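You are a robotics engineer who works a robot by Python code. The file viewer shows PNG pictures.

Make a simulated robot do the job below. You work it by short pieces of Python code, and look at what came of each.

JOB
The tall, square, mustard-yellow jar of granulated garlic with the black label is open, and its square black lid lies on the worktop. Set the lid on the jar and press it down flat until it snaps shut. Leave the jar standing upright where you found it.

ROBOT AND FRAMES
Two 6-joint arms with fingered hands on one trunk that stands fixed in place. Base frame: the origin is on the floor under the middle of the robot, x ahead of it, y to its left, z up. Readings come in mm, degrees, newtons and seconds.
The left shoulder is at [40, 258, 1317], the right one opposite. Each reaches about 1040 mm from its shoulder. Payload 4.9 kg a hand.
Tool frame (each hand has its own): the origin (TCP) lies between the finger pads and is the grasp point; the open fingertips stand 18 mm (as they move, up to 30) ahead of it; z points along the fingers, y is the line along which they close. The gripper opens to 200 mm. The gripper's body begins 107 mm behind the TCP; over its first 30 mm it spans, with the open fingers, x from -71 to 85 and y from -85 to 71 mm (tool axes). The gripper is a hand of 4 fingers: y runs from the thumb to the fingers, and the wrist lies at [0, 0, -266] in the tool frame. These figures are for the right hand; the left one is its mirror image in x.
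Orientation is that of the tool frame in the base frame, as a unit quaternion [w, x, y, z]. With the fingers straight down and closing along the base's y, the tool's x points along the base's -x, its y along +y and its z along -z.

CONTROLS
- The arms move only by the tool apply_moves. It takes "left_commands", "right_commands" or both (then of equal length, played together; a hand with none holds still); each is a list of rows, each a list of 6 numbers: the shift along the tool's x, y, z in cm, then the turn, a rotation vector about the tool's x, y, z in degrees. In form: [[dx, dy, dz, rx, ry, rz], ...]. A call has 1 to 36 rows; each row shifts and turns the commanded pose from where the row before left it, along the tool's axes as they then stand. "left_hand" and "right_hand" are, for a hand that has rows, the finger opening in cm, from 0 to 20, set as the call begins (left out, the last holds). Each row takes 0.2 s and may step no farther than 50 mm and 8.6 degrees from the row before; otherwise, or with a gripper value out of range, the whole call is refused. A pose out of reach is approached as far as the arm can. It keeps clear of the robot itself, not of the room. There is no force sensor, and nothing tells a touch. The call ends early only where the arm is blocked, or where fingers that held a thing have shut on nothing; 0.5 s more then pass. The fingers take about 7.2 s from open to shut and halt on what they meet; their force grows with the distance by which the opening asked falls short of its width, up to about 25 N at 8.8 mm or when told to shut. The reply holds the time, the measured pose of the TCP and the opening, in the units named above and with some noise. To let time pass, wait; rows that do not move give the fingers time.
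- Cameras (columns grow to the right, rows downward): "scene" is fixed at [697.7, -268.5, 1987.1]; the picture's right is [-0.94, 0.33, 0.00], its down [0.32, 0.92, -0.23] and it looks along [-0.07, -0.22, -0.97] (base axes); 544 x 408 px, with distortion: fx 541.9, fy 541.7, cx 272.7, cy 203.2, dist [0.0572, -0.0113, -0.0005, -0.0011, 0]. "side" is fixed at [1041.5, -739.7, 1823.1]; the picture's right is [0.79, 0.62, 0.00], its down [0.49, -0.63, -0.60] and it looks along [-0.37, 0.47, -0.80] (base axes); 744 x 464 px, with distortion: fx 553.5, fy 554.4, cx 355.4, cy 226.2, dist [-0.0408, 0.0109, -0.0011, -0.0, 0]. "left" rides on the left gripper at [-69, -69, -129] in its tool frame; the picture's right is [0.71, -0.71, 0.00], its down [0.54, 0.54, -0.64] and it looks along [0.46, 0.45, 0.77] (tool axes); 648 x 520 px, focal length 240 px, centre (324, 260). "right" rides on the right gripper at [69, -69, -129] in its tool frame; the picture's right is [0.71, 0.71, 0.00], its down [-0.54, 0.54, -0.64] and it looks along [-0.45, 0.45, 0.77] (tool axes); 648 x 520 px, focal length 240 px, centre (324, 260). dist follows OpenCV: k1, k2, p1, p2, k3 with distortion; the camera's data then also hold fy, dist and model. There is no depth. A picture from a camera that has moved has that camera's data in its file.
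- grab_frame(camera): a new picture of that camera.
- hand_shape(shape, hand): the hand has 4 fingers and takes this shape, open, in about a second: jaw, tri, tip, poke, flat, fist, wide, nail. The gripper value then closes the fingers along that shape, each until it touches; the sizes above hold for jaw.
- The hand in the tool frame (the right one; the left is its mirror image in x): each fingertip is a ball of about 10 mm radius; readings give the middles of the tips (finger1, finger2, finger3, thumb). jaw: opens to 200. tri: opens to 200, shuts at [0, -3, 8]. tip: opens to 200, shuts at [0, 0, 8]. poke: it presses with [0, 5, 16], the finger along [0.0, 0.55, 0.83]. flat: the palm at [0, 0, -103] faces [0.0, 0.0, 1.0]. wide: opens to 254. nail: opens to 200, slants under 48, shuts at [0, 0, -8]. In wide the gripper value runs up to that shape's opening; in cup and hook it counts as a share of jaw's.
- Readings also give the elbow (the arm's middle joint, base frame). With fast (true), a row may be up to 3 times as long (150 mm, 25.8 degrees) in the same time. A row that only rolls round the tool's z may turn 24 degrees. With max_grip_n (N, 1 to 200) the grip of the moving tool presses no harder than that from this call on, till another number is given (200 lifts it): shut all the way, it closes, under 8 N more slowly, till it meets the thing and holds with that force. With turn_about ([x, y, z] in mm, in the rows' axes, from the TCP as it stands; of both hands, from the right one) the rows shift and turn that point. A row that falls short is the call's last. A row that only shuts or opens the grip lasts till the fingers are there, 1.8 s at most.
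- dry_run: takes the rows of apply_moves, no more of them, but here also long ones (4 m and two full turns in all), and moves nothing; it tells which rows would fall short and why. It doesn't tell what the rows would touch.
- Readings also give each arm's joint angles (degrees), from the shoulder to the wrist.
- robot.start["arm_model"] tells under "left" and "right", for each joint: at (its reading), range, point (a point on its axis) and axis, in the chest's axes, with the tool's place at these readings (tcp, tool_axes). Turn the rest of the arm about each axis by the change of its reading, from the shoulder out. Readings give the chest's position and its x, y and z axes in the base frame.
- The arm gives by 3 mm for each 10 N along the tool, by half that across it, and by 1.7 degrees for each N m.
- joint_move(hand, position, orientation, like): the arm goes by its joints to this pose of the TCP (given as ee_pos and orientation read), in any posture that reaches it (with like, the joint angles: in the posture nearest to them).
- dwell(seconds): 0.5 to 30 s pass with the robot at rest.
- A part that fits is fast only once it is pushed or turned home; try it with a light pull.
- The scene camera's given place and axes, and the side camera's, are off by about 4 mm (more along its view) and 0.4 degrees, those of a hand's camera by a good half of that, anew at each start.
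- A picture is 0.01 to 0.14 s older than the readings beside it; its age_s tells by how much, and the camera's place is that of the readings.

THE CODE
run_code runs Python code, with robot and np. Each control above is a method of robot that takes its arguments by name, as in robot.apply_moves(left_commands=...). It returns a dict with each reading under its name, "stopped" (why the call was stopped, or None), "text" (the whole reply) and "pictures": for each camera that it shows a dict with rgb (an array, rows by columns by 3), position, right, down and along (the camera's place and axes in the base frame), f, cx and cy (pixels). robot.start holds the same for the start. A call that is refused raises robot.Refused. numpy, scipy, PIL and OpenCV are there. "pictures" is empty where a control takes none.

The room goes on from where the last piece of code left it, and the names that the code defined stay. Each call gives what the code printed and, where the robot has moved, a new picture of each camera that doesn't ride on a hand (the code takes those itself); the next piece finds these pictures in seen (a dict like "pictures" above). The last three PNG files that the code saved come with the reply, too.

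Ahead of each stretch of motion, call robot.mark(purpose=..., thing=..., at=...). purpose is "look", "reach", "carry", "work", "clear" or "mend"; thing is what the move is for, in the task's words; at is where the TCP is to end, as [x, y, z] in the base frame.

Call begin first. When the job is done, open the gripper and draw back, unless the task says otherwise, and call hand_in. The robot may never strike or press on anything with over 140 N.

Request:
begin()

```text
The code runs in /workdir/runs/start0.
t: 0.0
left_ee_pos: [709.8, -48.2, 1280.4]
left_orientation: [-0.002, 0.267, 0.964, 0.001]
left_gripper_width: 200.0
left_shape: jaw
left_fingertips: [[-109.3, 0.7, 8.3], [0.2, 110.0, 8.5], [110.0, -0.3, 7.9], [-0.6, -109.8, 7.8]]
left_joint angles: [107.6, -23.3, 0.0, 2.3, 60.8, -139.4, 137.2]
left_elbow: [358.7, 107.9, 1451.6]
right_ee_pos: [405.2, -462.2, 1337.2]
right_orientation: [0.0, 0.267, 0.964, 0.0]
right_gripper_width: 200.0
right_shape: jaw
right_fingertips: [[108.4, 0.3, 8.5], [0.2, 108.7, 8.3], [-109.5, -0.8, 7.6], [0.2, -110.2, 8.2]]
right_joint angles: [13.2, 133.6, 0.0, 108.1, -80.5, 110.2, 98.3]
right_elbow: [14.0, -526.6, 1572.1]
chest position: [-0.1, 0.7, 1317.0]
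chest axes: [[1.0, 0.0, 0.0], [0.0, 1.0, 0.0], [0.0, 0.0, 1.0]]
at 0 s; pictures: scene, side
```

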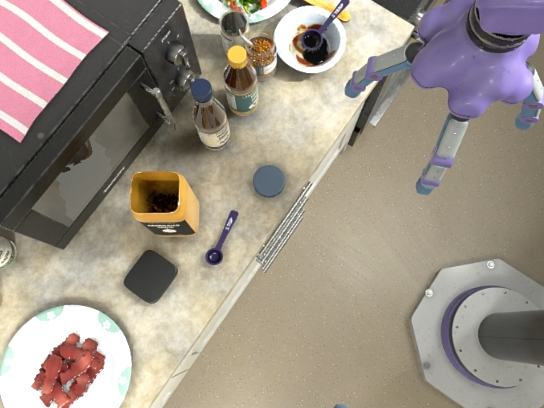

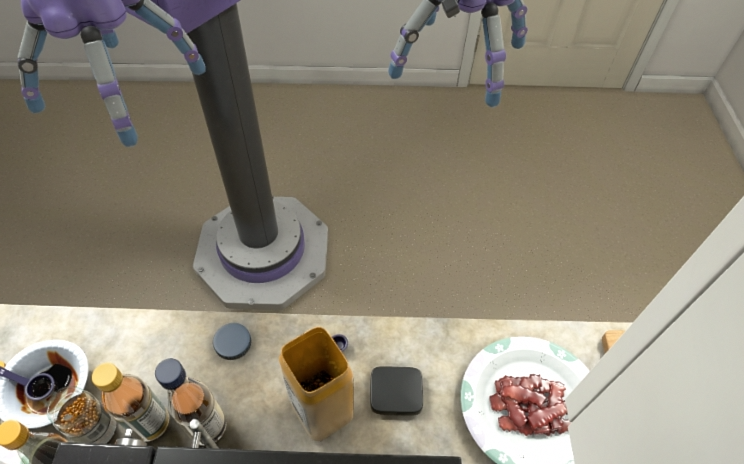

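```python
from PIL import Image
import cv2
print(robot.start.keys())
P=robot.start['pictures']
for k,v in P.items(): print(k,{a:b for a,b in v.items() if a!='rgb'})
print(robot.start['arm_model'])
def crop(p,box,s,name):
    im=Image.fromarray(np.asarray(p['rgb']).astype(np.uint8)).crop(box); im=im.resize((im.width*s,im.height*s),Image.BICUBIC); im.save(name)
crop(P['scene'],(100,150,260,320),6,'a.png')
crop(P['side'],(260,310,440,450),6,'b.png')
L=robot.grab_frame(camera='left');R=robot.grab_frame(camera='right')
Image.fromarray(np.hstack([L['pictures']['left']['rgb'],R['pictures']['right']['rgb']])).save('c.png')
```

```text
dict_keys(['stopped', 'text', 't', 'left_ee_pos', 'left_orientation', 'left_gripper_width', 'left_shape', 'left_fingertips', 'left_joint angles', 'left_elbow', 'right_ee_pos', 'right_orientation', 'right_gripper_width', 'right_shape', 'right_fingertips', 'right_joint angles', 'right_elbow', 'chest position', 'chest axes', 'pictures', 'arm_model'])
scene {'position': array([ 697.7, -268.5, 1987.1]), 'right': array([-0.9447,  0.328 ,  0.    ]), 'down': array([ 0.3194,  0.9198, -0.2278]), 'along': array([-0.0747, -0.2152, -0.9737]), 'f': 541.9, 'cx': 272.7, 'cy': 203.2, 'fy': 541.7, 'dist': array([ 0.0572, -0.0113, -0.0005, -0.0011,  0.    ]), 'model': 'radial', 'age_s': 0.045}
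right {'position': array([ 311.2, -485.7, 1465.8]), 'right': array([-0.2422,  0.9702, -0.0011]), 'down': array([0.7426, 0.186 , 0.6434]), 'along': array([ 0.6245,  0.1551, -0.7655]), 'f': 240.0, 'cx': 324.0, 'cy': 260.0, 'age_s': 0.032}
left {'position': array([ 733.3, -143.4, 1409.9]), 'right': array([-0.9701, -0.2426,  0.0024]), 'down': array([-0.184 ,  0.7419,  0.6447]), 'along': array([-0.1583,  0.625 , -0.7644]), 'f': 240.0, 'cx': 324.0, 'cy': 260.0, 'age_s': 0.032}
side {'position': array([1041.5, -739.7, 1823.1]), 'right': array([0.7873, 0.6166, 0.    ]), 'down': array([ 0.4927, -0.6291, -0.6013]), 'along': array([-0.3707,  0.4734, -0.799 ]), 'f': 553.5, 'cx': 355.4, 'cy': 226.2, 'fy': 554.4, 'dist': array([-0.0408,  0.0109, -0.0011, -0.    ,  0.    ]), 'model': 'radial', 'age_s': 0.019}
{'left': {'at': [107.63, -23.33, 0.0, 2.29, 60.81, -139.44, 137.22], 'range': [[-66.0, 170.0], [-23.0, 147.0], [0.0, 0.0], [2.0, 144.0], [-164.0, 164.0], [-164.0, 164.0], [-172.0, 172.0]], 'point': [[40.0, 181.6, 0.0], [40.0, 258.1, 0.0], [138.0, 213.8, 31.1], [356.7, 110.3, 135.0], [477.5, 59.4, 144.4], [710.8, -47.6, 229.8], [710.6, -47.5, 174.8]], 'axis': [[0.0, -1.0, 0.0], [-0.3028, 0.0, 0.953], [0.0, 0.0, 0.0], [-0.3774, -0.9183, -0.1199], [-0.8623, 0.3957, -0.3159], [-0.8459, -0.1779, 0.5029], [0.0035, -0.0015, 1.0]], 'slides': [False, False, False, False, False, False, False], 'tcp': [709.9, -47.2, -35.9], 'tool_axes': [[-0.8574, 0.5147, 0.0038], [0.5147, 0.8574, -0.0005], [-0.0035, 0.0015, -1.0]]}, 'right': {'at': [13.22, 133.62, 0.0, 108.07, -80.46, 110.23, 98.3], 'range': [[-66.0, 170.0], [-23.0, 147.0], [0.0, 0.0], [2.0, 144.0], [-164.0, 164.0], [-164.0, 164.0], [-172.0, 172.0]], 'point': [[40.0, -181.7, 0.0], [40.0, -258.1, 0.0], [22.3, -339.2, 75.2], [13.0, -528.3, 258.1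], [142.1, -522.2, 282.5], [405.7, -461.5, 285.0], [405.7, -461.5, 230.0]], 'axis': [[0.0, -1.0, 0.0], [-0.9735, 0.0, -0.2287], [0.0, 0.0, 0.0], [-0.1656, 0.6899, 0.7048], [0.9744, 0.2245, 0.0091], [0.3338, 0.7991, -0.5001], [0.0, 0.0002, -1.0]], 'slides': [False, False, False, False, False, False, False], 'tcp': [405.7, -461.4, 19.2], 'tool_axes': [[-0.8573, 0.5148, 0.0001], [0.5148, 0.8573, 0.0001], [0.0, 0.0002, -1.0]]}}
at 0 s; pictures: a.png, b.png, c.png
```

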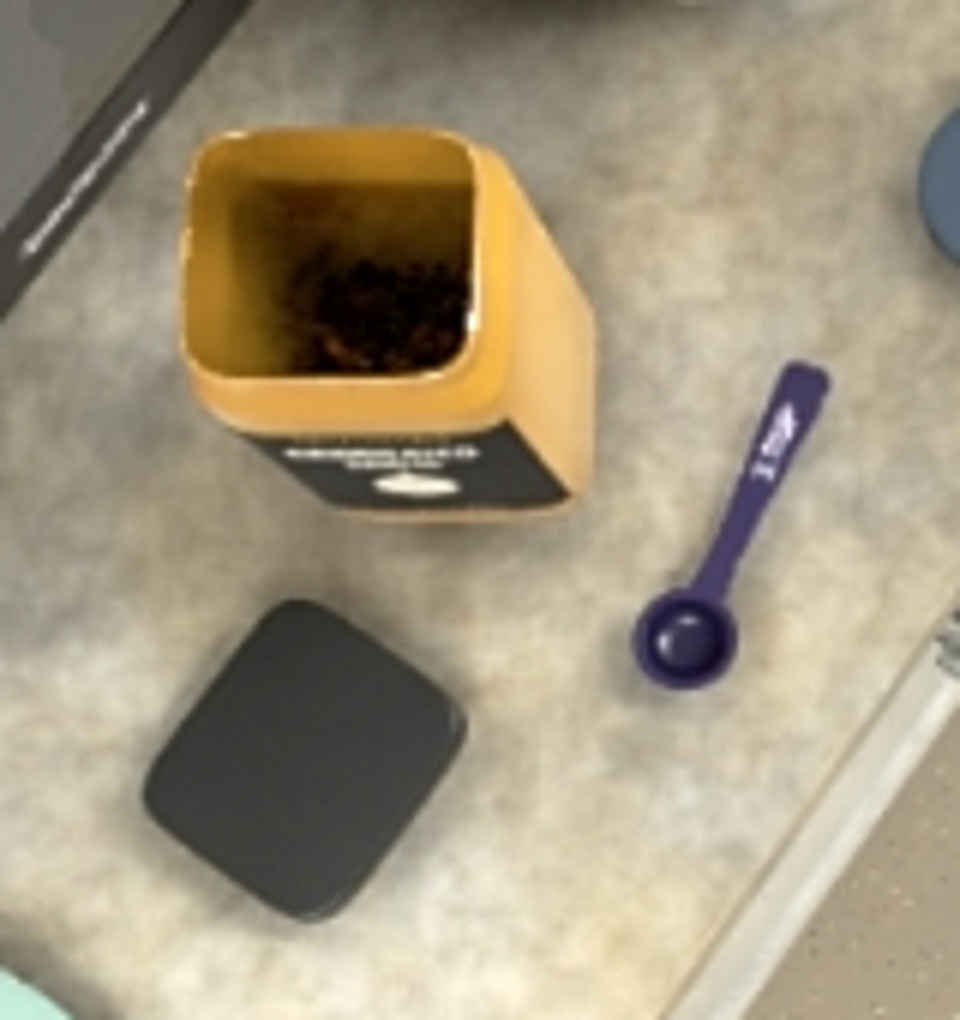

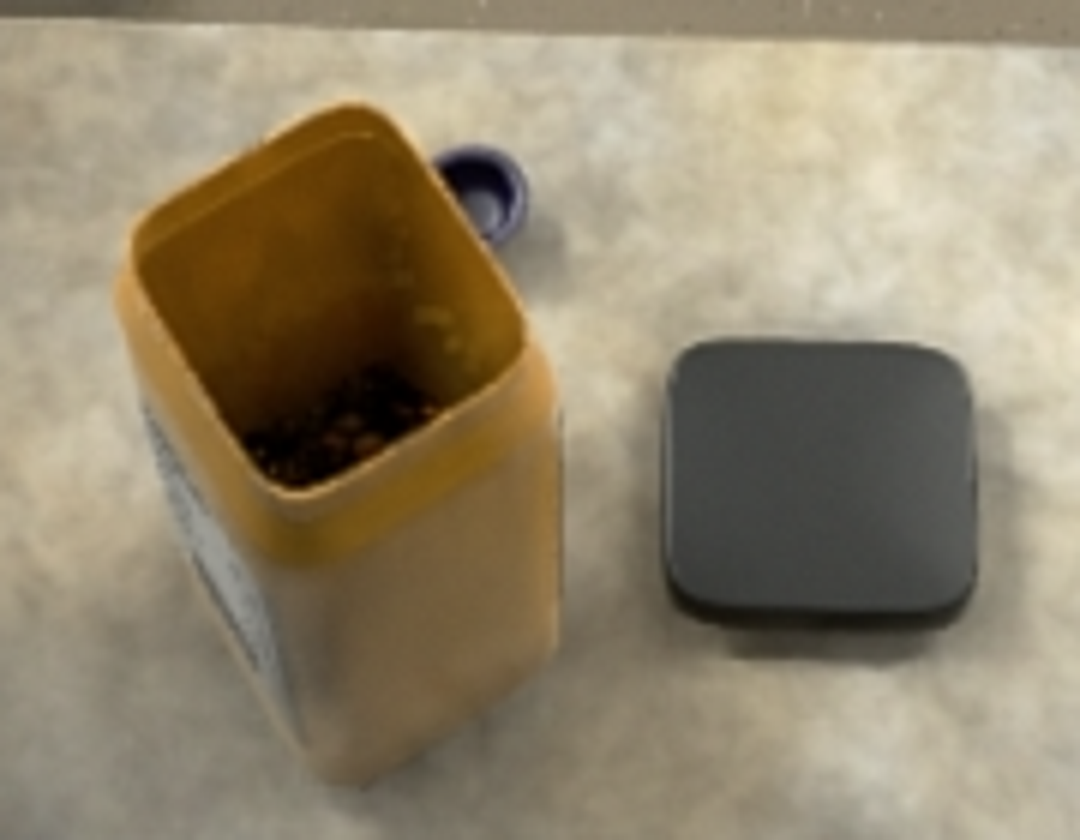

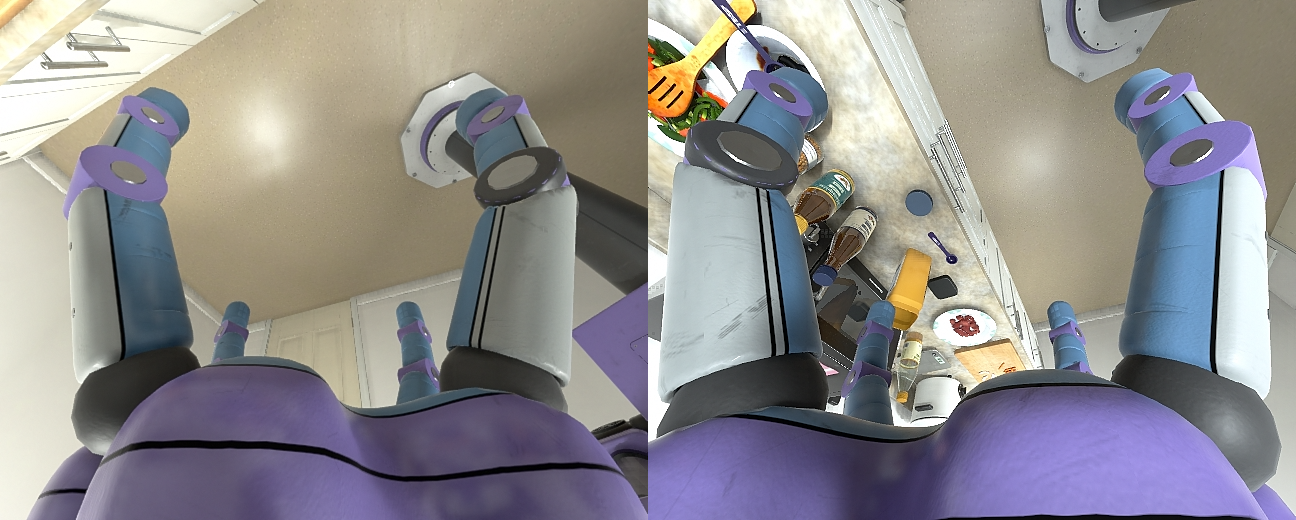

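```python
from scipy.spatial.transform import Rotation as Rot
from scipy.optimize import least_squares
def Kof(p): return np.array([[p['f'],0,p['cx']],[0,p.get('fy',p['f']),p['cy']],[0,0,1.]])
def Dof(p): return np.array(p.get('dist',np.zeros(5)),float)
def Aof(p): return np.array([p['right'],p['down'],p['along']],float)
def ray(p,uv):
    x=cv2.undistortPoints(np.array([[uv]],float),Kof(p),Dof(p))[0,0]
    d=Aof(p).T@np.array([x[0],x[1],1]); return np.array(p['position'],float),d/np.linalg.norm(d)
def proj(p,X):
    X=np.atleast_2d(np.array(X,float)); c=(X-p['position'])@Aof(p).T
    return cv2.projectPoints(c,np.zeros(3),np.zeros(3),Kof(p),Dof(p))[0][:,0]
def tri(obs):
    A=np.zeros((3,3));b=np.zeros(3);rs=[ray(p,uv) for p,uv in obs]
    for o,d in rs:
        M=np.eye(3)-np.outer(d,d);A+=M;b+=M@o
    X=np.linalg.solve(A,b); return X.round(1),[round(np.linalg.norm(np.cross(X-o,d)),1) for o,d in rs]
def onz(p,uv,z):
    o,d=ray(p,uv); return o+d*(z-o[2])/d[2]
S,D=P['scene'],P['side']; RC=R['pictures']['right']
print('mouth',tri([(S,(155,192)),(D,(315,359.5))]))
print('lid',tri([(S,(150.5,276.5)),(D,(396.7,389.3))]),tri([(S,(150.5,276.5)),(D,(396.7,389.3)),(RC,(943-648,288))]))
print('bluecap',tri([(S,(268.5,181)),(D,(232,340))]),tri([(S,(268.5,181)),(D,(232,340)),(RC,(919-648,203))]))
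print('spoon',tri([(S,(214,256.5)),(D,(339.5,342.5))]))
print('bottle blue',tri([(S,(201,89)),(D,(169,371))]))
print('bottle y',tri([(S,(237,54)),(D,(106,375))]))
crop(S,(0,0,544,408),3,'a.png');crop(D,(0,0,744,464),2,'b.png');crop(RC,(130,160,410,440),4,'c.png')
```

```text
mouth (array([ 810. , -537.5, 1125.8]), [np.float64(3.5), np.float64(3.5)])
lid (array([ 888.6, -439.1,  937.9]), [np.float64(3.0), np.float64(3.0)]) (array([ 888.1, -438.8,  930.4]), [np.float64(3.2), np.float64(4.2), np.float64(1.9)])
bluecap (array([ 612.4, -544.3,  938.8]), [np.float64(2.8), np.float64(2.8)]) (array([ 608.3, -545.2,  927.9]), [np.float64(3.9), np.float64(5.1), np.float64(3.1)])
spoon (array([ 762.6, -434.3,  942.5]), [np.float64(3.9), np.float64(3.9)])
bottle blue (array([ 684.1, -672.6, 1154.2]), [np.float64(2.7), np.float64(2.7)])
bottle y (array([ 606. , -726.8, 1125.8]), [np.float64(4.4), np.float64(4.4)])
at 0 s; pictures: a.png, b.png, c.png
```

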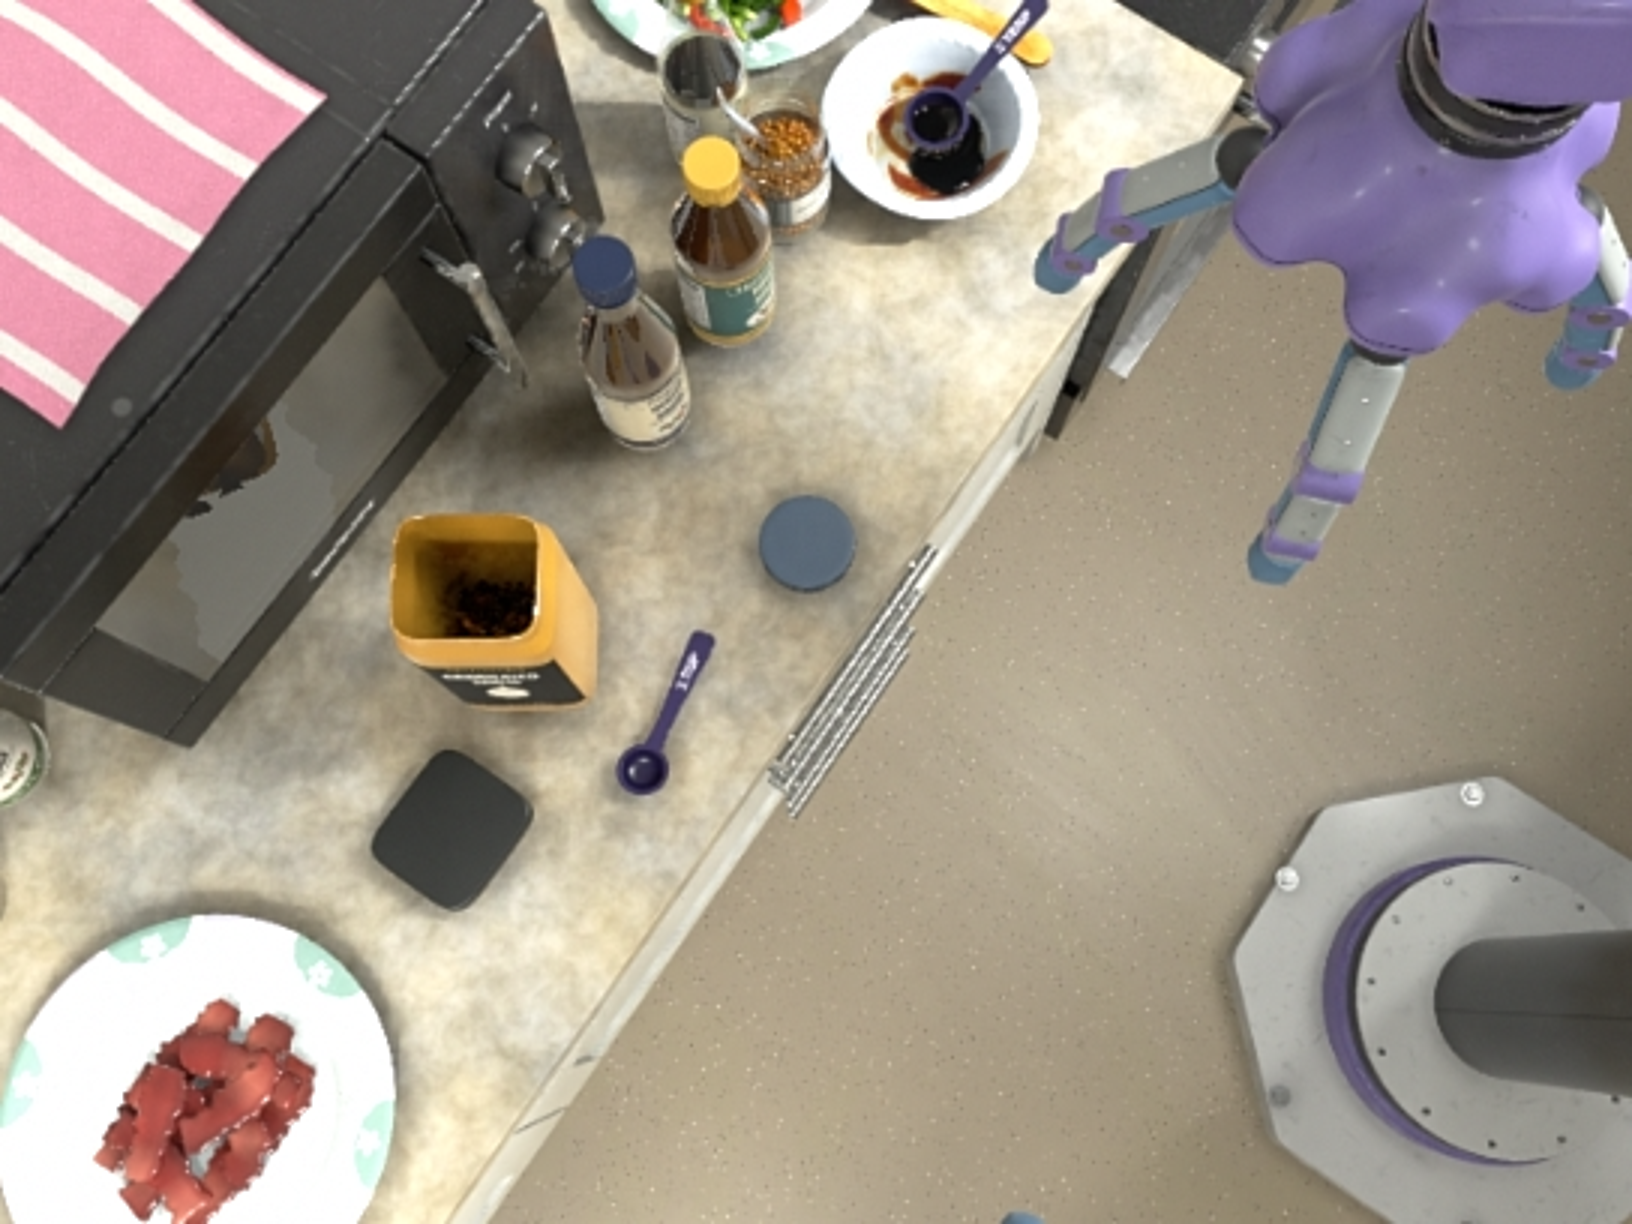

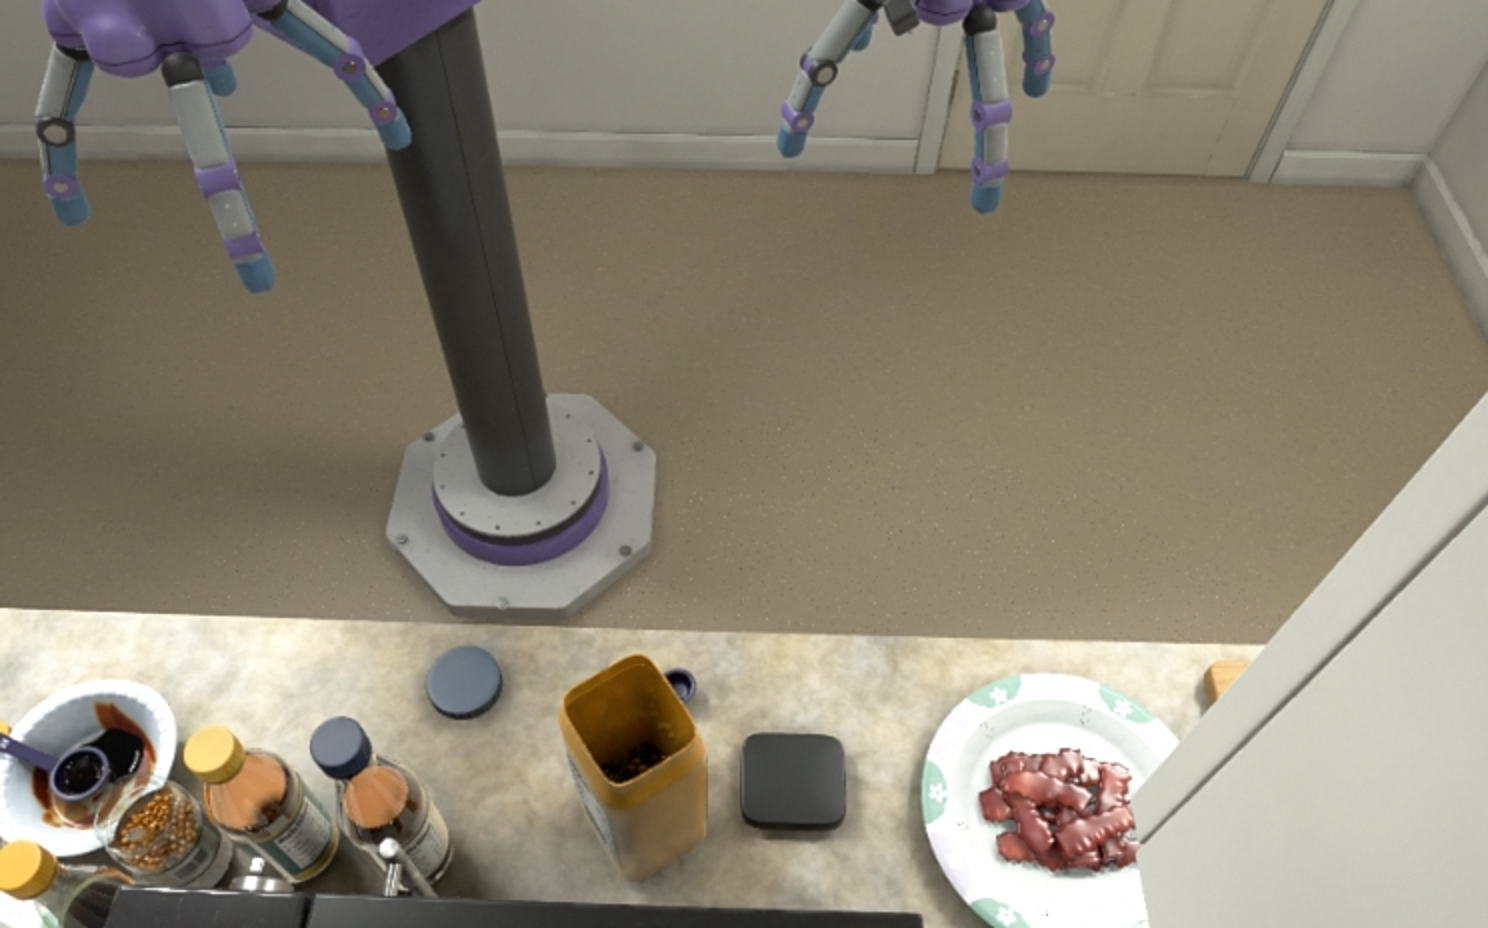

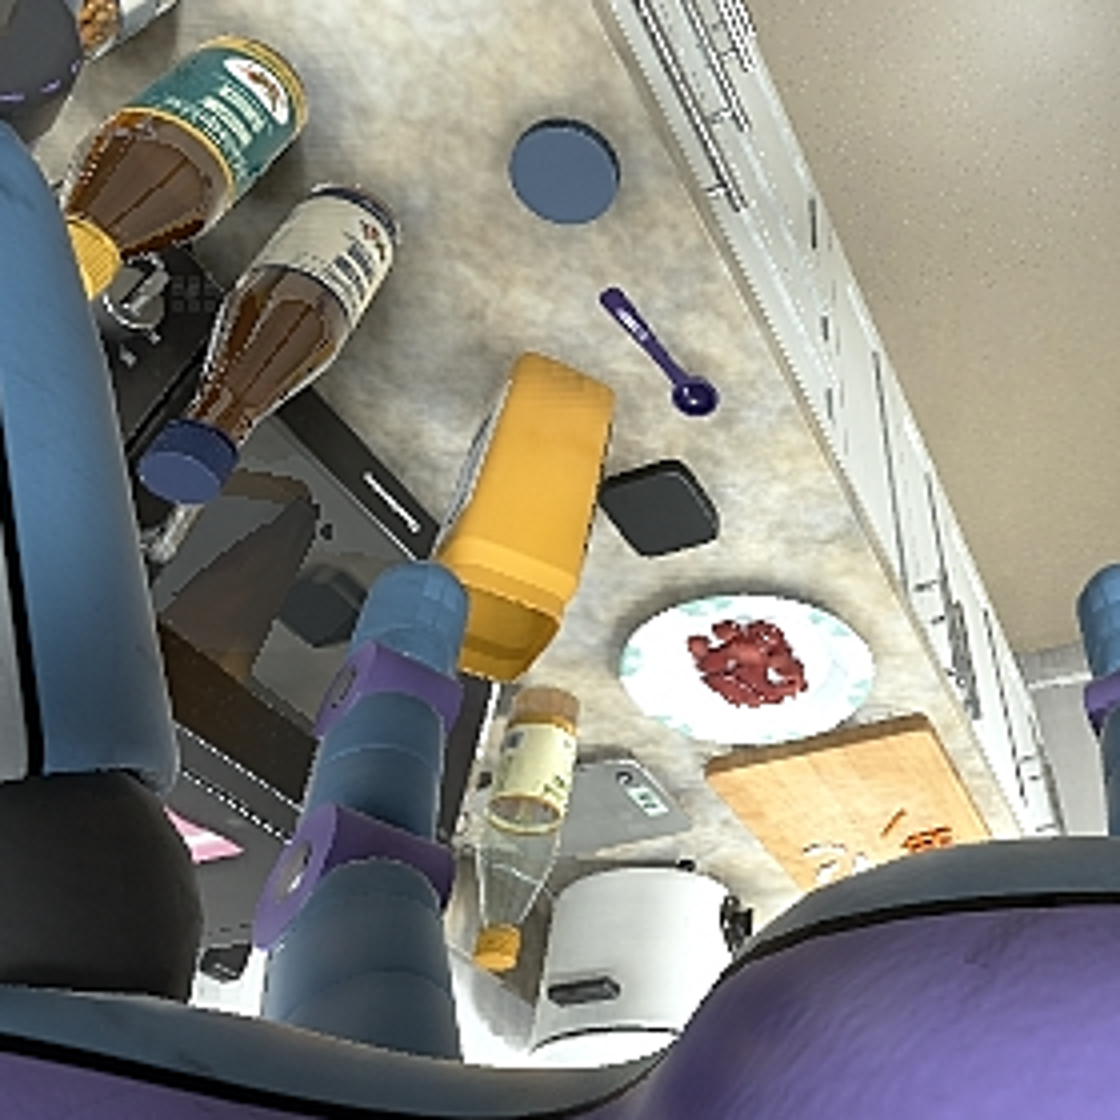

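```python
def grab(cam,n=4):
    ps=[robot.grab_frame(camera=cam)['pictures'][cam] for _ in range(n)]
    p=dict(ps[0]); p['rgb']=np.mean([q['rgb'].astype(float) for q in ps],0)
    for k in ['position','right','down','along']: p[k]=np.mean([q[k] for q in ps],0)
    U,_,Vt=np.linalg.svd(Aof(p)); p['right'],p['down'],p['along']=U@Vt
    return p
S=grab('scene');D=grab('side');RC=grab('right')
def rect(p,c,z,half=70,s=4):
    n=int(2*half*s); g=(np.arange(n)+.5)/s-half
    X,Y=np.meshgrid(c[0]+g,c[1]-g)
    uv=proj(p,np.c_[X.ravel(),Y.ravel(),np.full(X.size,z)]).reshape(n,n,2).astype(np.float32)
    return cv2.remap(p['rgb'].astype(np.float32),uv[...,0],uv[...,1],cv2.INTER_CUBIC).clip(0,255).astype(np.uint8)
Image.fromarray(np.vstack([np.hstack([rect(p,(888,-439),931,60) for p in (S,D,RC)]),np.hstack([rect(p,(810,-537),1120,60) for p in (S,D,RC)])])).save('a.png')
Image.fromarray(rect(S,(820,-480),915,300,1.6)).save('b.png')
for uv in [(150,408),(413,27)]: print(onz(S,uv,915))
for uv in [(0,304),(630,322)]: print(onz(D,uv,915))
```

```text
[ 957.15158659 -212.23216311  915.        ]
[ 197.35364954 -777.45388953  915.        ]
[ 206.25381882 -759.3494247   915.        ]
[1152.42606232  -64.2657272   915.        ]
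at 0 s; pictures: a.png, b.png
```

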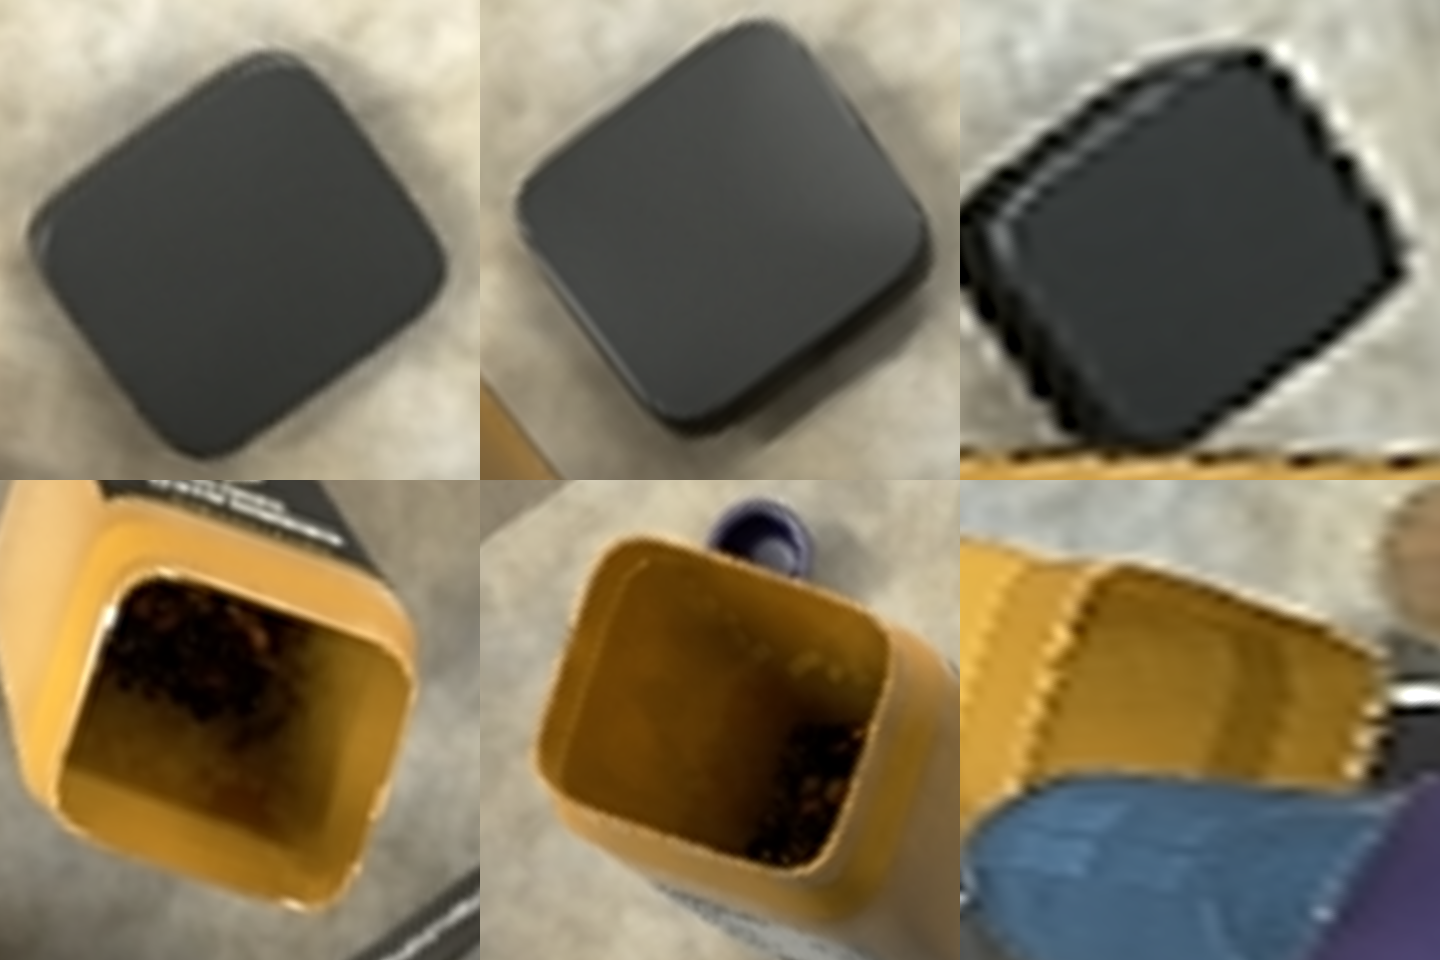

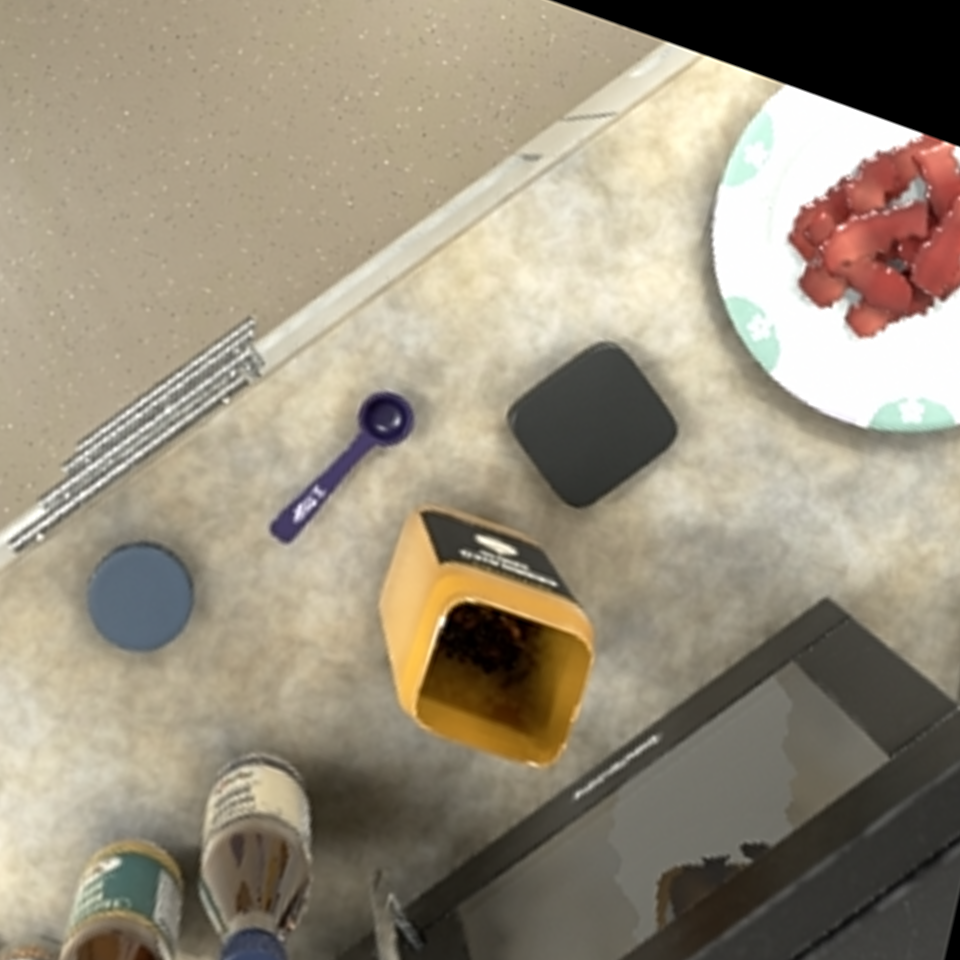

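```python
def Rq(q): return Rot.from_quat([q[1],q[2],q[3],q[0]])
def tips(r,h): return np.array(r[h+'_ee_pos'])+Rq(r[h+'_orientation']).apply(np.array(r[h+'_fingertips']))
st=robot.start
T=np.vstack([tips(st,'right'),tips(st,'left')])
tiles=[]
for nm,p in (('S',S),('D',D)):
    uv=proj(p,T)
    for i,u in enumerate(uv):
        H,W=p['rgb'].shape[:2]
        if 0<u[0]<W and 0<u[1]<H+8:
            M=np.array([[8,0,160-8*u[0]],[0,8,160-8*u[1]]])
            im=cv2.warpAffine(p['rgb'].astype(np.float32),M,(320,320),flags=cv2.INTER_CUBIC).clip(0,255).astype(np.uint8)
            r=10*p['f']/((T[i]-p['position'])@p['along'])*8
            cv2.circle(im,(160,160),int(r),(255,0,0),1); cv2.putText(im,nm+str(i),(5,25),0,1,(255,255,0),2)
            tiles.append(im); print(nm,i,u.round(1))
while len(tiles)%4: tiles.append(np.zeros((320,320,3),np.uint8))
Image.fromarray(np.vstack([np.hstack(tiles[i:i+4]) for i in range(0,len(tiles),4)])).save('a.png')
Image.fromarray(np.hstack([rect(p,(750,-500),915,350,0.8) for p in (S,D,RC)])).save('b.png')
```

```text
S 0 [522.4 125. ]
S 1 [425.2 188.8]
S 2 [353.8  92.5]
S 3 [449.6  32.9]
D 0 [110.4  45. ]
D 1 [195.4  70.3]
D 2 [126.6 140.1]
D 3 [ 35.4 107.8]
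D 4 [491.6 102.7]
D 5 [516.4  46.2]
D 6 [428.1  23.4]
D 7 [395.5  75.8]
at 0 s; pictures: a.png, b.png
```

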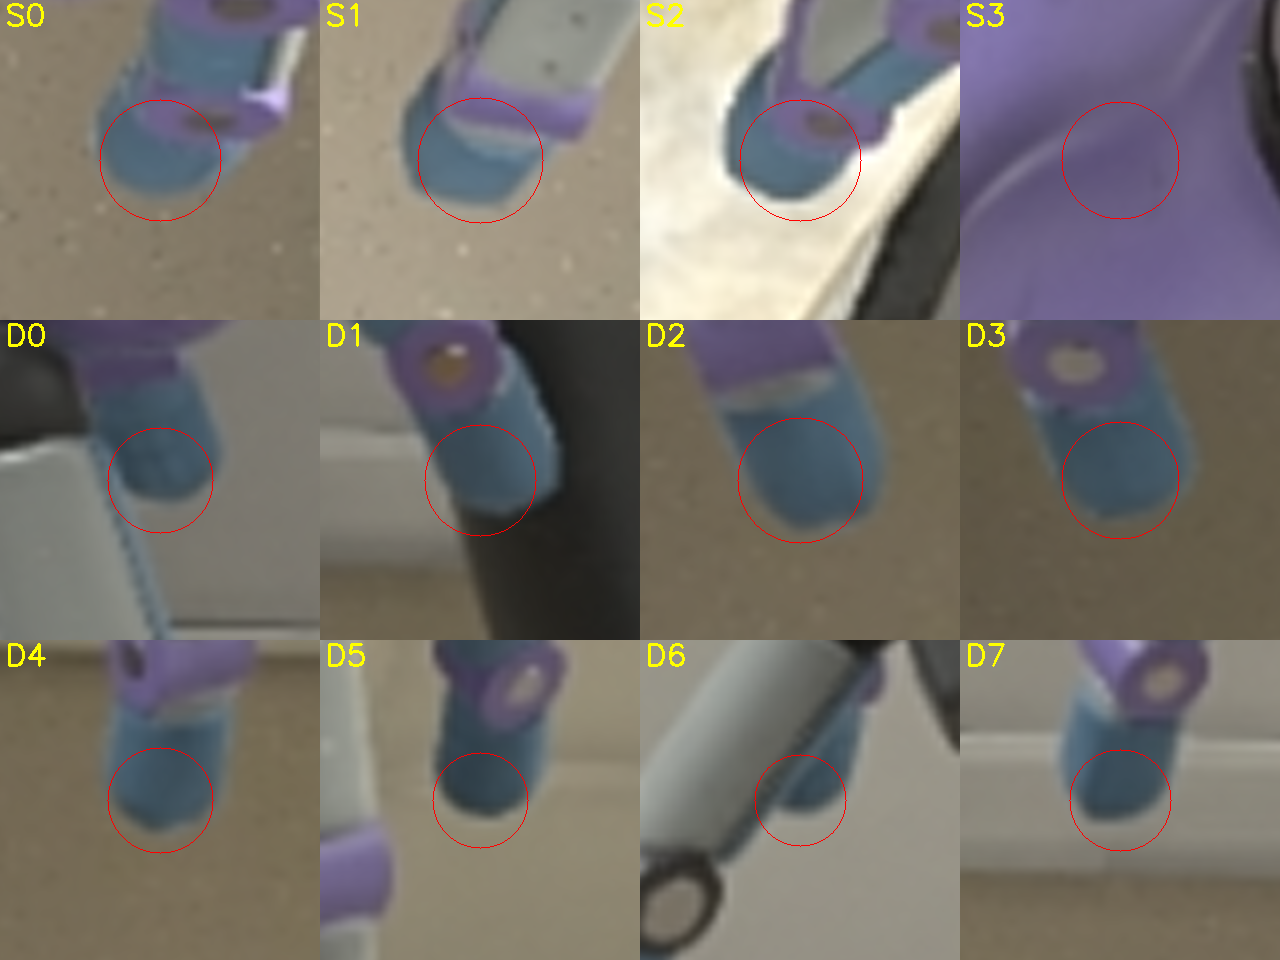

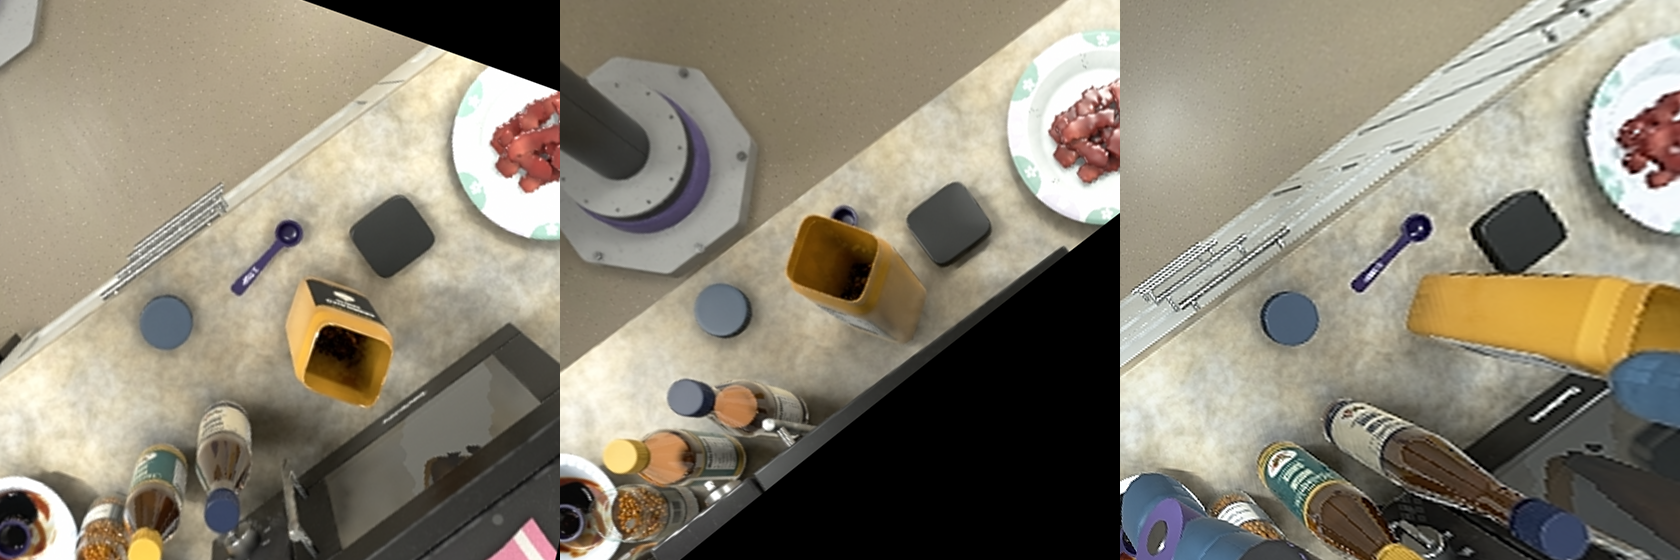

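```python
from scipy import ndimage as ndi
def gray(im): return np.log(np.asarray(im,float).mean(2)+10)
def bp(g,a,b): return (ndi.gaussian_filter(g,a)-ndi.gaussian_filter(g,b)).astype(np.float32)
def topmask(im):
    im=ndi.gaussian_filter(im.astype(float),(1,1,0)); mx=im.max(2);mn=im.min(2)
    return (mx>95)&((mx-mn)/(mx+1)<0.36)&(im[...,0]>=im[...,2]-12)&(mn<250)
def match(pa,pb,z,c=(800,-470),half=260,w=20,sr=22,step=20,thr=0.7,sig=(2,9)):
    A=rect(pa,c,z,half,1);B=rect(pb,c,z,half,1)
    ga,gb=bp(gray(A),*sig),bp(gray(B),*sig); ma,mb=topmask(A),topmask(B)
    out=[];n=2*half
    for y in range(w+sr,n-w-sr,step):
        for x in range(w+sr,n-w-sr,step):
            X=np.array([c[0]+x+.5-half,c[1]-(y+.5-half),z])
            e=(X[:2]-[957,-208])@np.array([0.595,-0.804])
            if e<w*1.4+8 or e>330 or np.linalg.norm(X[:2]-[1085,-328])<130+w*1.4: continue
            if not ma[y-w-3:y+w+4,x-w-3:x+w+4].all(): continue
            r=cv2.matchTemplate(gb[y-w-sr:y+w+sr+1,x-w-sr:x+w+sr+1],ga[y-w:y+w+1,x-w:x+w+1],cv2.TM_CCOEFF_NORMED)
            j,i=np.unravel_index(r.argmax(),r.shape)
            if r[j,i]<thr or min(i,j)==0 or max(i,j)==2*sr: continue
            if not mb[y+j-sr-w:y+j-sr+w+1,x+i-sr-w:x+i-sr+w+1].all(): continue
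            dx=i-sr+.5*(r[j,i-1]-r[j,i+1])/(r[j,i-1]-2*r[j,i]+r[j,i+1]); dy=j-sr+.5*(r[j-1,i]-r[j+1,i])/(r[j-1,i]-2*r[j,i]+r[j+1,i])
            out.append((proj(pa,X)[0],proj(pb,X+[dx,-dy,0])[0],X,(dx,-dy),r[j,i]))
    return out
pics={'S':S,'D':D,'R0':RC}
MM={}
for a,b in [('S','D'),('S','R0'),('D','R0')]:
    m=match(pics[a],pics[b],915);MM[a,b]=m;print(a,b,len(m),np.median([x[3] for x in m],0) if m else None,np.std([x[3] for x in m],0) if m else None)
def adj(p,d):
    q=dict(p);A=Aof(p);q['position']=p['position']+A.T@d[:3]
    q['right'],q['down'],q['along']=Rot.from_rotvec(np.radians(d[3:6])).as_matrix().T@A
    return q
def onzs(p,uv,z):
    x=cv2.undistortPoints(np.array(uv,float).reshape(-1,1,2),Kof(p),Dof(p))[:,0]
    d=np.c_[x,np.ones(len(x))]@Aof(p);return p['position']+d*((z-p['position'][2])/d[:,2:3])
ctrl=[('S',T[i],proj(S,T[i])[0]+np.array(o)/8) for i,o in [(0,(-4,-20)),(1,(-12,-18)),(2,(-12,-20))]]+[('D',T[i],proj(D,T[i])[0]+np.array(o)/8) for i,o in [(0,(6,-28)),(1,(18,-20)),(2,(16,-16)),(3,(8,-20)),(4,(6,-22)),(5,(8,-28)),(7,(0,-28))]]
def camsof(x):
    return {k:adj(p,x[0:6] if k[0]=='S' else x[6:12] if k[0]=='D' else x[12:18]) for k,p in pics.items()}
def res(x):
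    C=camsof(x);r=[x[:18]/np.array([3,3,5,.3,.3,.3]*2+[1.7,1.7,2.8,.17,.17,.17])]
    for (a,b),m in MM.items():
        if not m: continue
        d=onzs(C[a],[t[0] for t in m],x[18])-onzs(C[b],[t[1] for t in m],x[18])
        d=d[:,:2].ravel()/0.8; r.append(np.sign(d)*np.sqrt(2*np.log1p(d*d/2)))
    for k,X,uv in ctrl: r.append((proj(C[k],X)[0]-uv)/1.2)
    return np.concatenate(r)
x0=np.r_[np.zeros(18),915]
so=least_squares(res,x0);xb=so.x;print(xb.round(2),np.sqrt(np.diag(np.linalg.inv(so.jac.T@so.jac))).round(2),so.cost,len(so.fun))
C=camsof(xb)
Image.fromarray(np.vstack([np.hstack([rect(C[p],(888,-439),xb[18]+16,60) for p in C]),np.hstack([rect(C[p],(810,-537),1120,60) for p in C])])).save('a.png')
```

```text
S D 45 [-0.86670673 10.61135364] [0.76458182 1.17937699]
S R0 59 [-0.44392386  3.6143747 ] [1.71739806 0.51318121]
D R0 33 [ 2.15400431 -6.97170117] [3.11953214 1.08859446]
[ 2.2000e-01 -1.9000e-01 -7.4000e-01 -2.7000e-01  8.0000e-02  4.0000e-02
 -1.6700e+00  9.3000e-01 -1.4200e+00 -2.5000e-01 -3.0000e-02  1.0000e-01
  4.9000e-01  6.1000e-01  4.3400e+00  1.8000e-01  4.0000e-02 -9.0000e-02
  9.1278e+02] [2.11 1.78 1.79 0.11 0.14 0.11 2.16 2.14 1.73 0.15 0.13 0.09 1.21 1.37
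 0.94 0.09 0.1  0.09 2.13] 52.47637189758879 312
at 0 s; pictures: a.png
```

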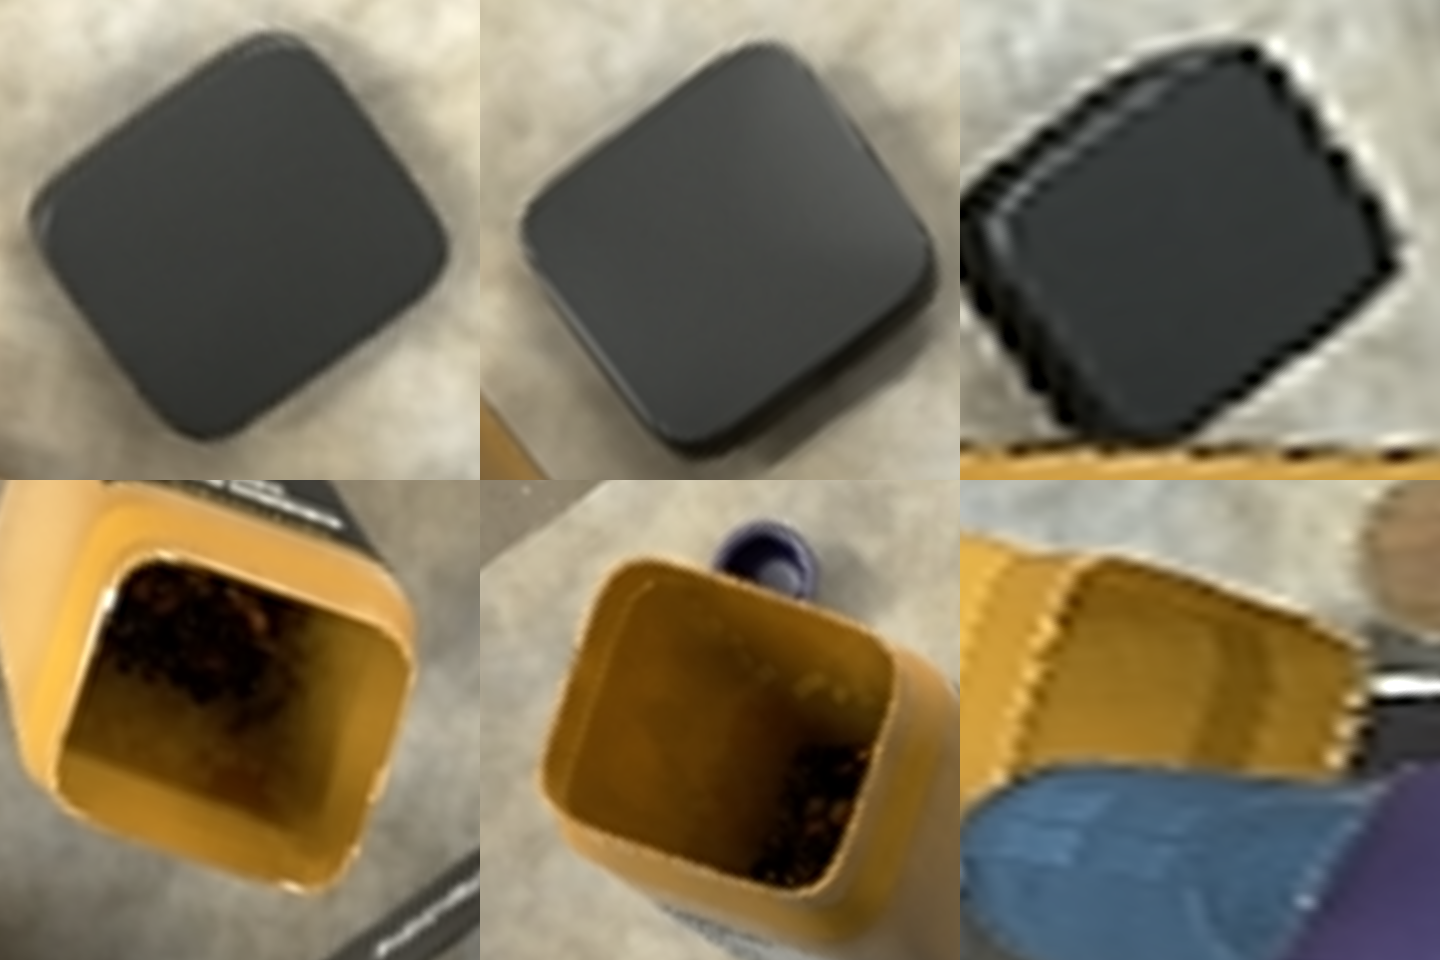

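```python
from scipy.spatial import ConvexHull
def rr(cx,cy,yaw,a,b,r,z,n=8):
    pts=[]
    for k,(sx,sy) in enumerate([(1,1),(-1,1),(-1,-1),(1,-1)]):
        t=np.linspace(k*np.pi/2,(k+1)*np.pi/2,n); pts.append(np.c_[sx*(a-r)+r*np.cos(t),sy*(b-r)+r*np.sin(t)])
    q=np.vstack(pts);c,s=np.cos(np.radians(yaw)),np.sin(np.radians(yaw))
    return np.c_[cx+c*q[:,0]-s*q[:,1],cy+s*q[:,0]+c*q[:,1],np.full(len(q),z)]
def sd_hull(uv,pts):
    E=ConvexHull(uv).equations; return (pts@E[:,:2].T+E[:,2]).max(1)
def hull_samples(uv,step=1.5):
    h=uv[ConvexHull(uv).vertices];h=np.vstack([h,h[:1]]);L=np.r_[0,np.cumsum(np.linalg.norm(np.diff(h,axis=0),axis=1))]
    s=np.arange(0,L[-1],step);f=lambda s:np.c_[np.interp(s%L[-1],L,h[:,0]),np.interp(s%L[-1],L,h[:,1])]
    t=f(s+.7)-f(s-.7);t/=np.linalg.norm(t,axis=1)[:,None];return f(s),np.c_[t[:,1],-t[:,0]]
def dark_edges(p,uv,rng=3,minc=40,dark=100):
    q,n=hull_samples(uv);g=p['rgb'].mean(2);out=[];ts=np.arange(-rng,rng+.01,.1)
    for a,b in zip(q,n):
        xy=a+ts[:,None]*b;v=ndi.map_coordinates(g,[xy[:,1],xy[:,0]],order=1);dv=ndi.gaussian_filter1d(v,5,order=1,mode='nearest');i=dv.argmax()
        if 8<i<len(ts)-9:
            o=xy[i]+2*b;co=p['rgb'][int(round(o[1])),int(round(o[0]))]
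            if v[min(i+15,len(v)-1)]-v[max(i-15,0)]>minc and v[max(i-15,0)]<dark and co[0]>co[2]-8: out.append(xy[i])
    return np.array(out).reshape(-1,2)
zt=xb[18]
def lidpts(v,z0): return np.vstack([rr(*v[:6],z0),rr(*v[:6],z0+v[6]-1.5),rr(*v[:3],v[3]-1.5,v[4]-1.5,v[5]-1.5,z0+v[6])])
lv=np.array([889,-439,36,43,39,14,16.])
for it in range(3):
    E={k:dark_edges(C[k],proj(C[k],lidpts(lv,zt))) for k in C}
    lv=least_squares(lambda v:np.concatenate([sd_hull(proj(C[k],lidpts(v,zt)),E[k]) for k in C]),lv,loss='soft_l1',f_scale=.3).x
print('lid',lv.round(1))
def show(p,curves,box,s):
    M=np.array([[s,0,-s*box[0]],[0,s,-s*box[1]]],float)
    im=cv2.warpAffine(p['rgb'].astype(np.float32),M,(int(s*(box[2]-box[0])),int(s*(box[3]-box[1]))),flags=cv2.INTER_CUBIC).clip(0,255).astype(np.uint8)
    for X,col in curves:
        uv=(proj(p,X)-box[:2])*s;cv2.polylines(im,[(uv*16).astype(np.int32)],True,col,1,cv2.LINE_AA,4)
    return im
def around(p,X,curves,mm=80,px=480):
    u=proj(p,X)[0];h=mm*p['f']/((np.array(X)-p['position'])@p['along']);im=show(p,curves,np.array([u[0]-h,u[1]-h,u[0]+h,u[1]+h]),px/2/h)
    return cv2.resize(im,(px,px))
jv=np.array([809.5,-537.5,-17,39.8,35.8,13,1119.])
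cv=[(rr(*jv),(255,0,0)),(rr(*jv[:3],43,39,14,1103),(0,255,0)),(rr(*jv[:3],43,39,14,zt),(0,0,255)),(rr(*lv[:6],zt),(0,255,0)),(rr(*lv[:6],zt+lv[6]),(255,0,0))]
Image.fromarray(np.vstack([np.hstack([around(C[k],(889,-439,925),cv,70) for k in C]),np.hstack([around(C[k],(810,-537,1040),cv,110) for k in C])])).save('a.png')
# finger hinges in tool frame
Rr=Rq(st['right_orientation']);pr=np.array(st['right_ee_pos'])
def onplane_tool(p,uv,axis,val):
    o,d=ray(p,uv);o=Rr.inv().apply(o-pr);d=Rr.inv().apply(d);return (o+d*(val-o[axis])/d[axis]).round(1)
for uv in [(137,3),(175,33),(193,56)]: print(onplane_tool(C['D'],uv,0,-12))
print('mw corner',onz(C['S'],(63,248),zt+10),tri([(C['S'],(14,231)),(C['D'],(460,457))]))
```

```text
lid [ 889.1 -439.3   36.2   43.4   38.9   16.2   15.3]
[ -12.    59.3 -110.8]
[-12.   93.1 -59.9]
[-12.  107.7 -19.9]
mw corner [1033.67776687 -548.16831597  922.7835511 ] (array([1030.3, -537.7, 1147.5]), [np.float64(4.2), np.float64(4.2)])
at 0 s; pictures: a.png
```

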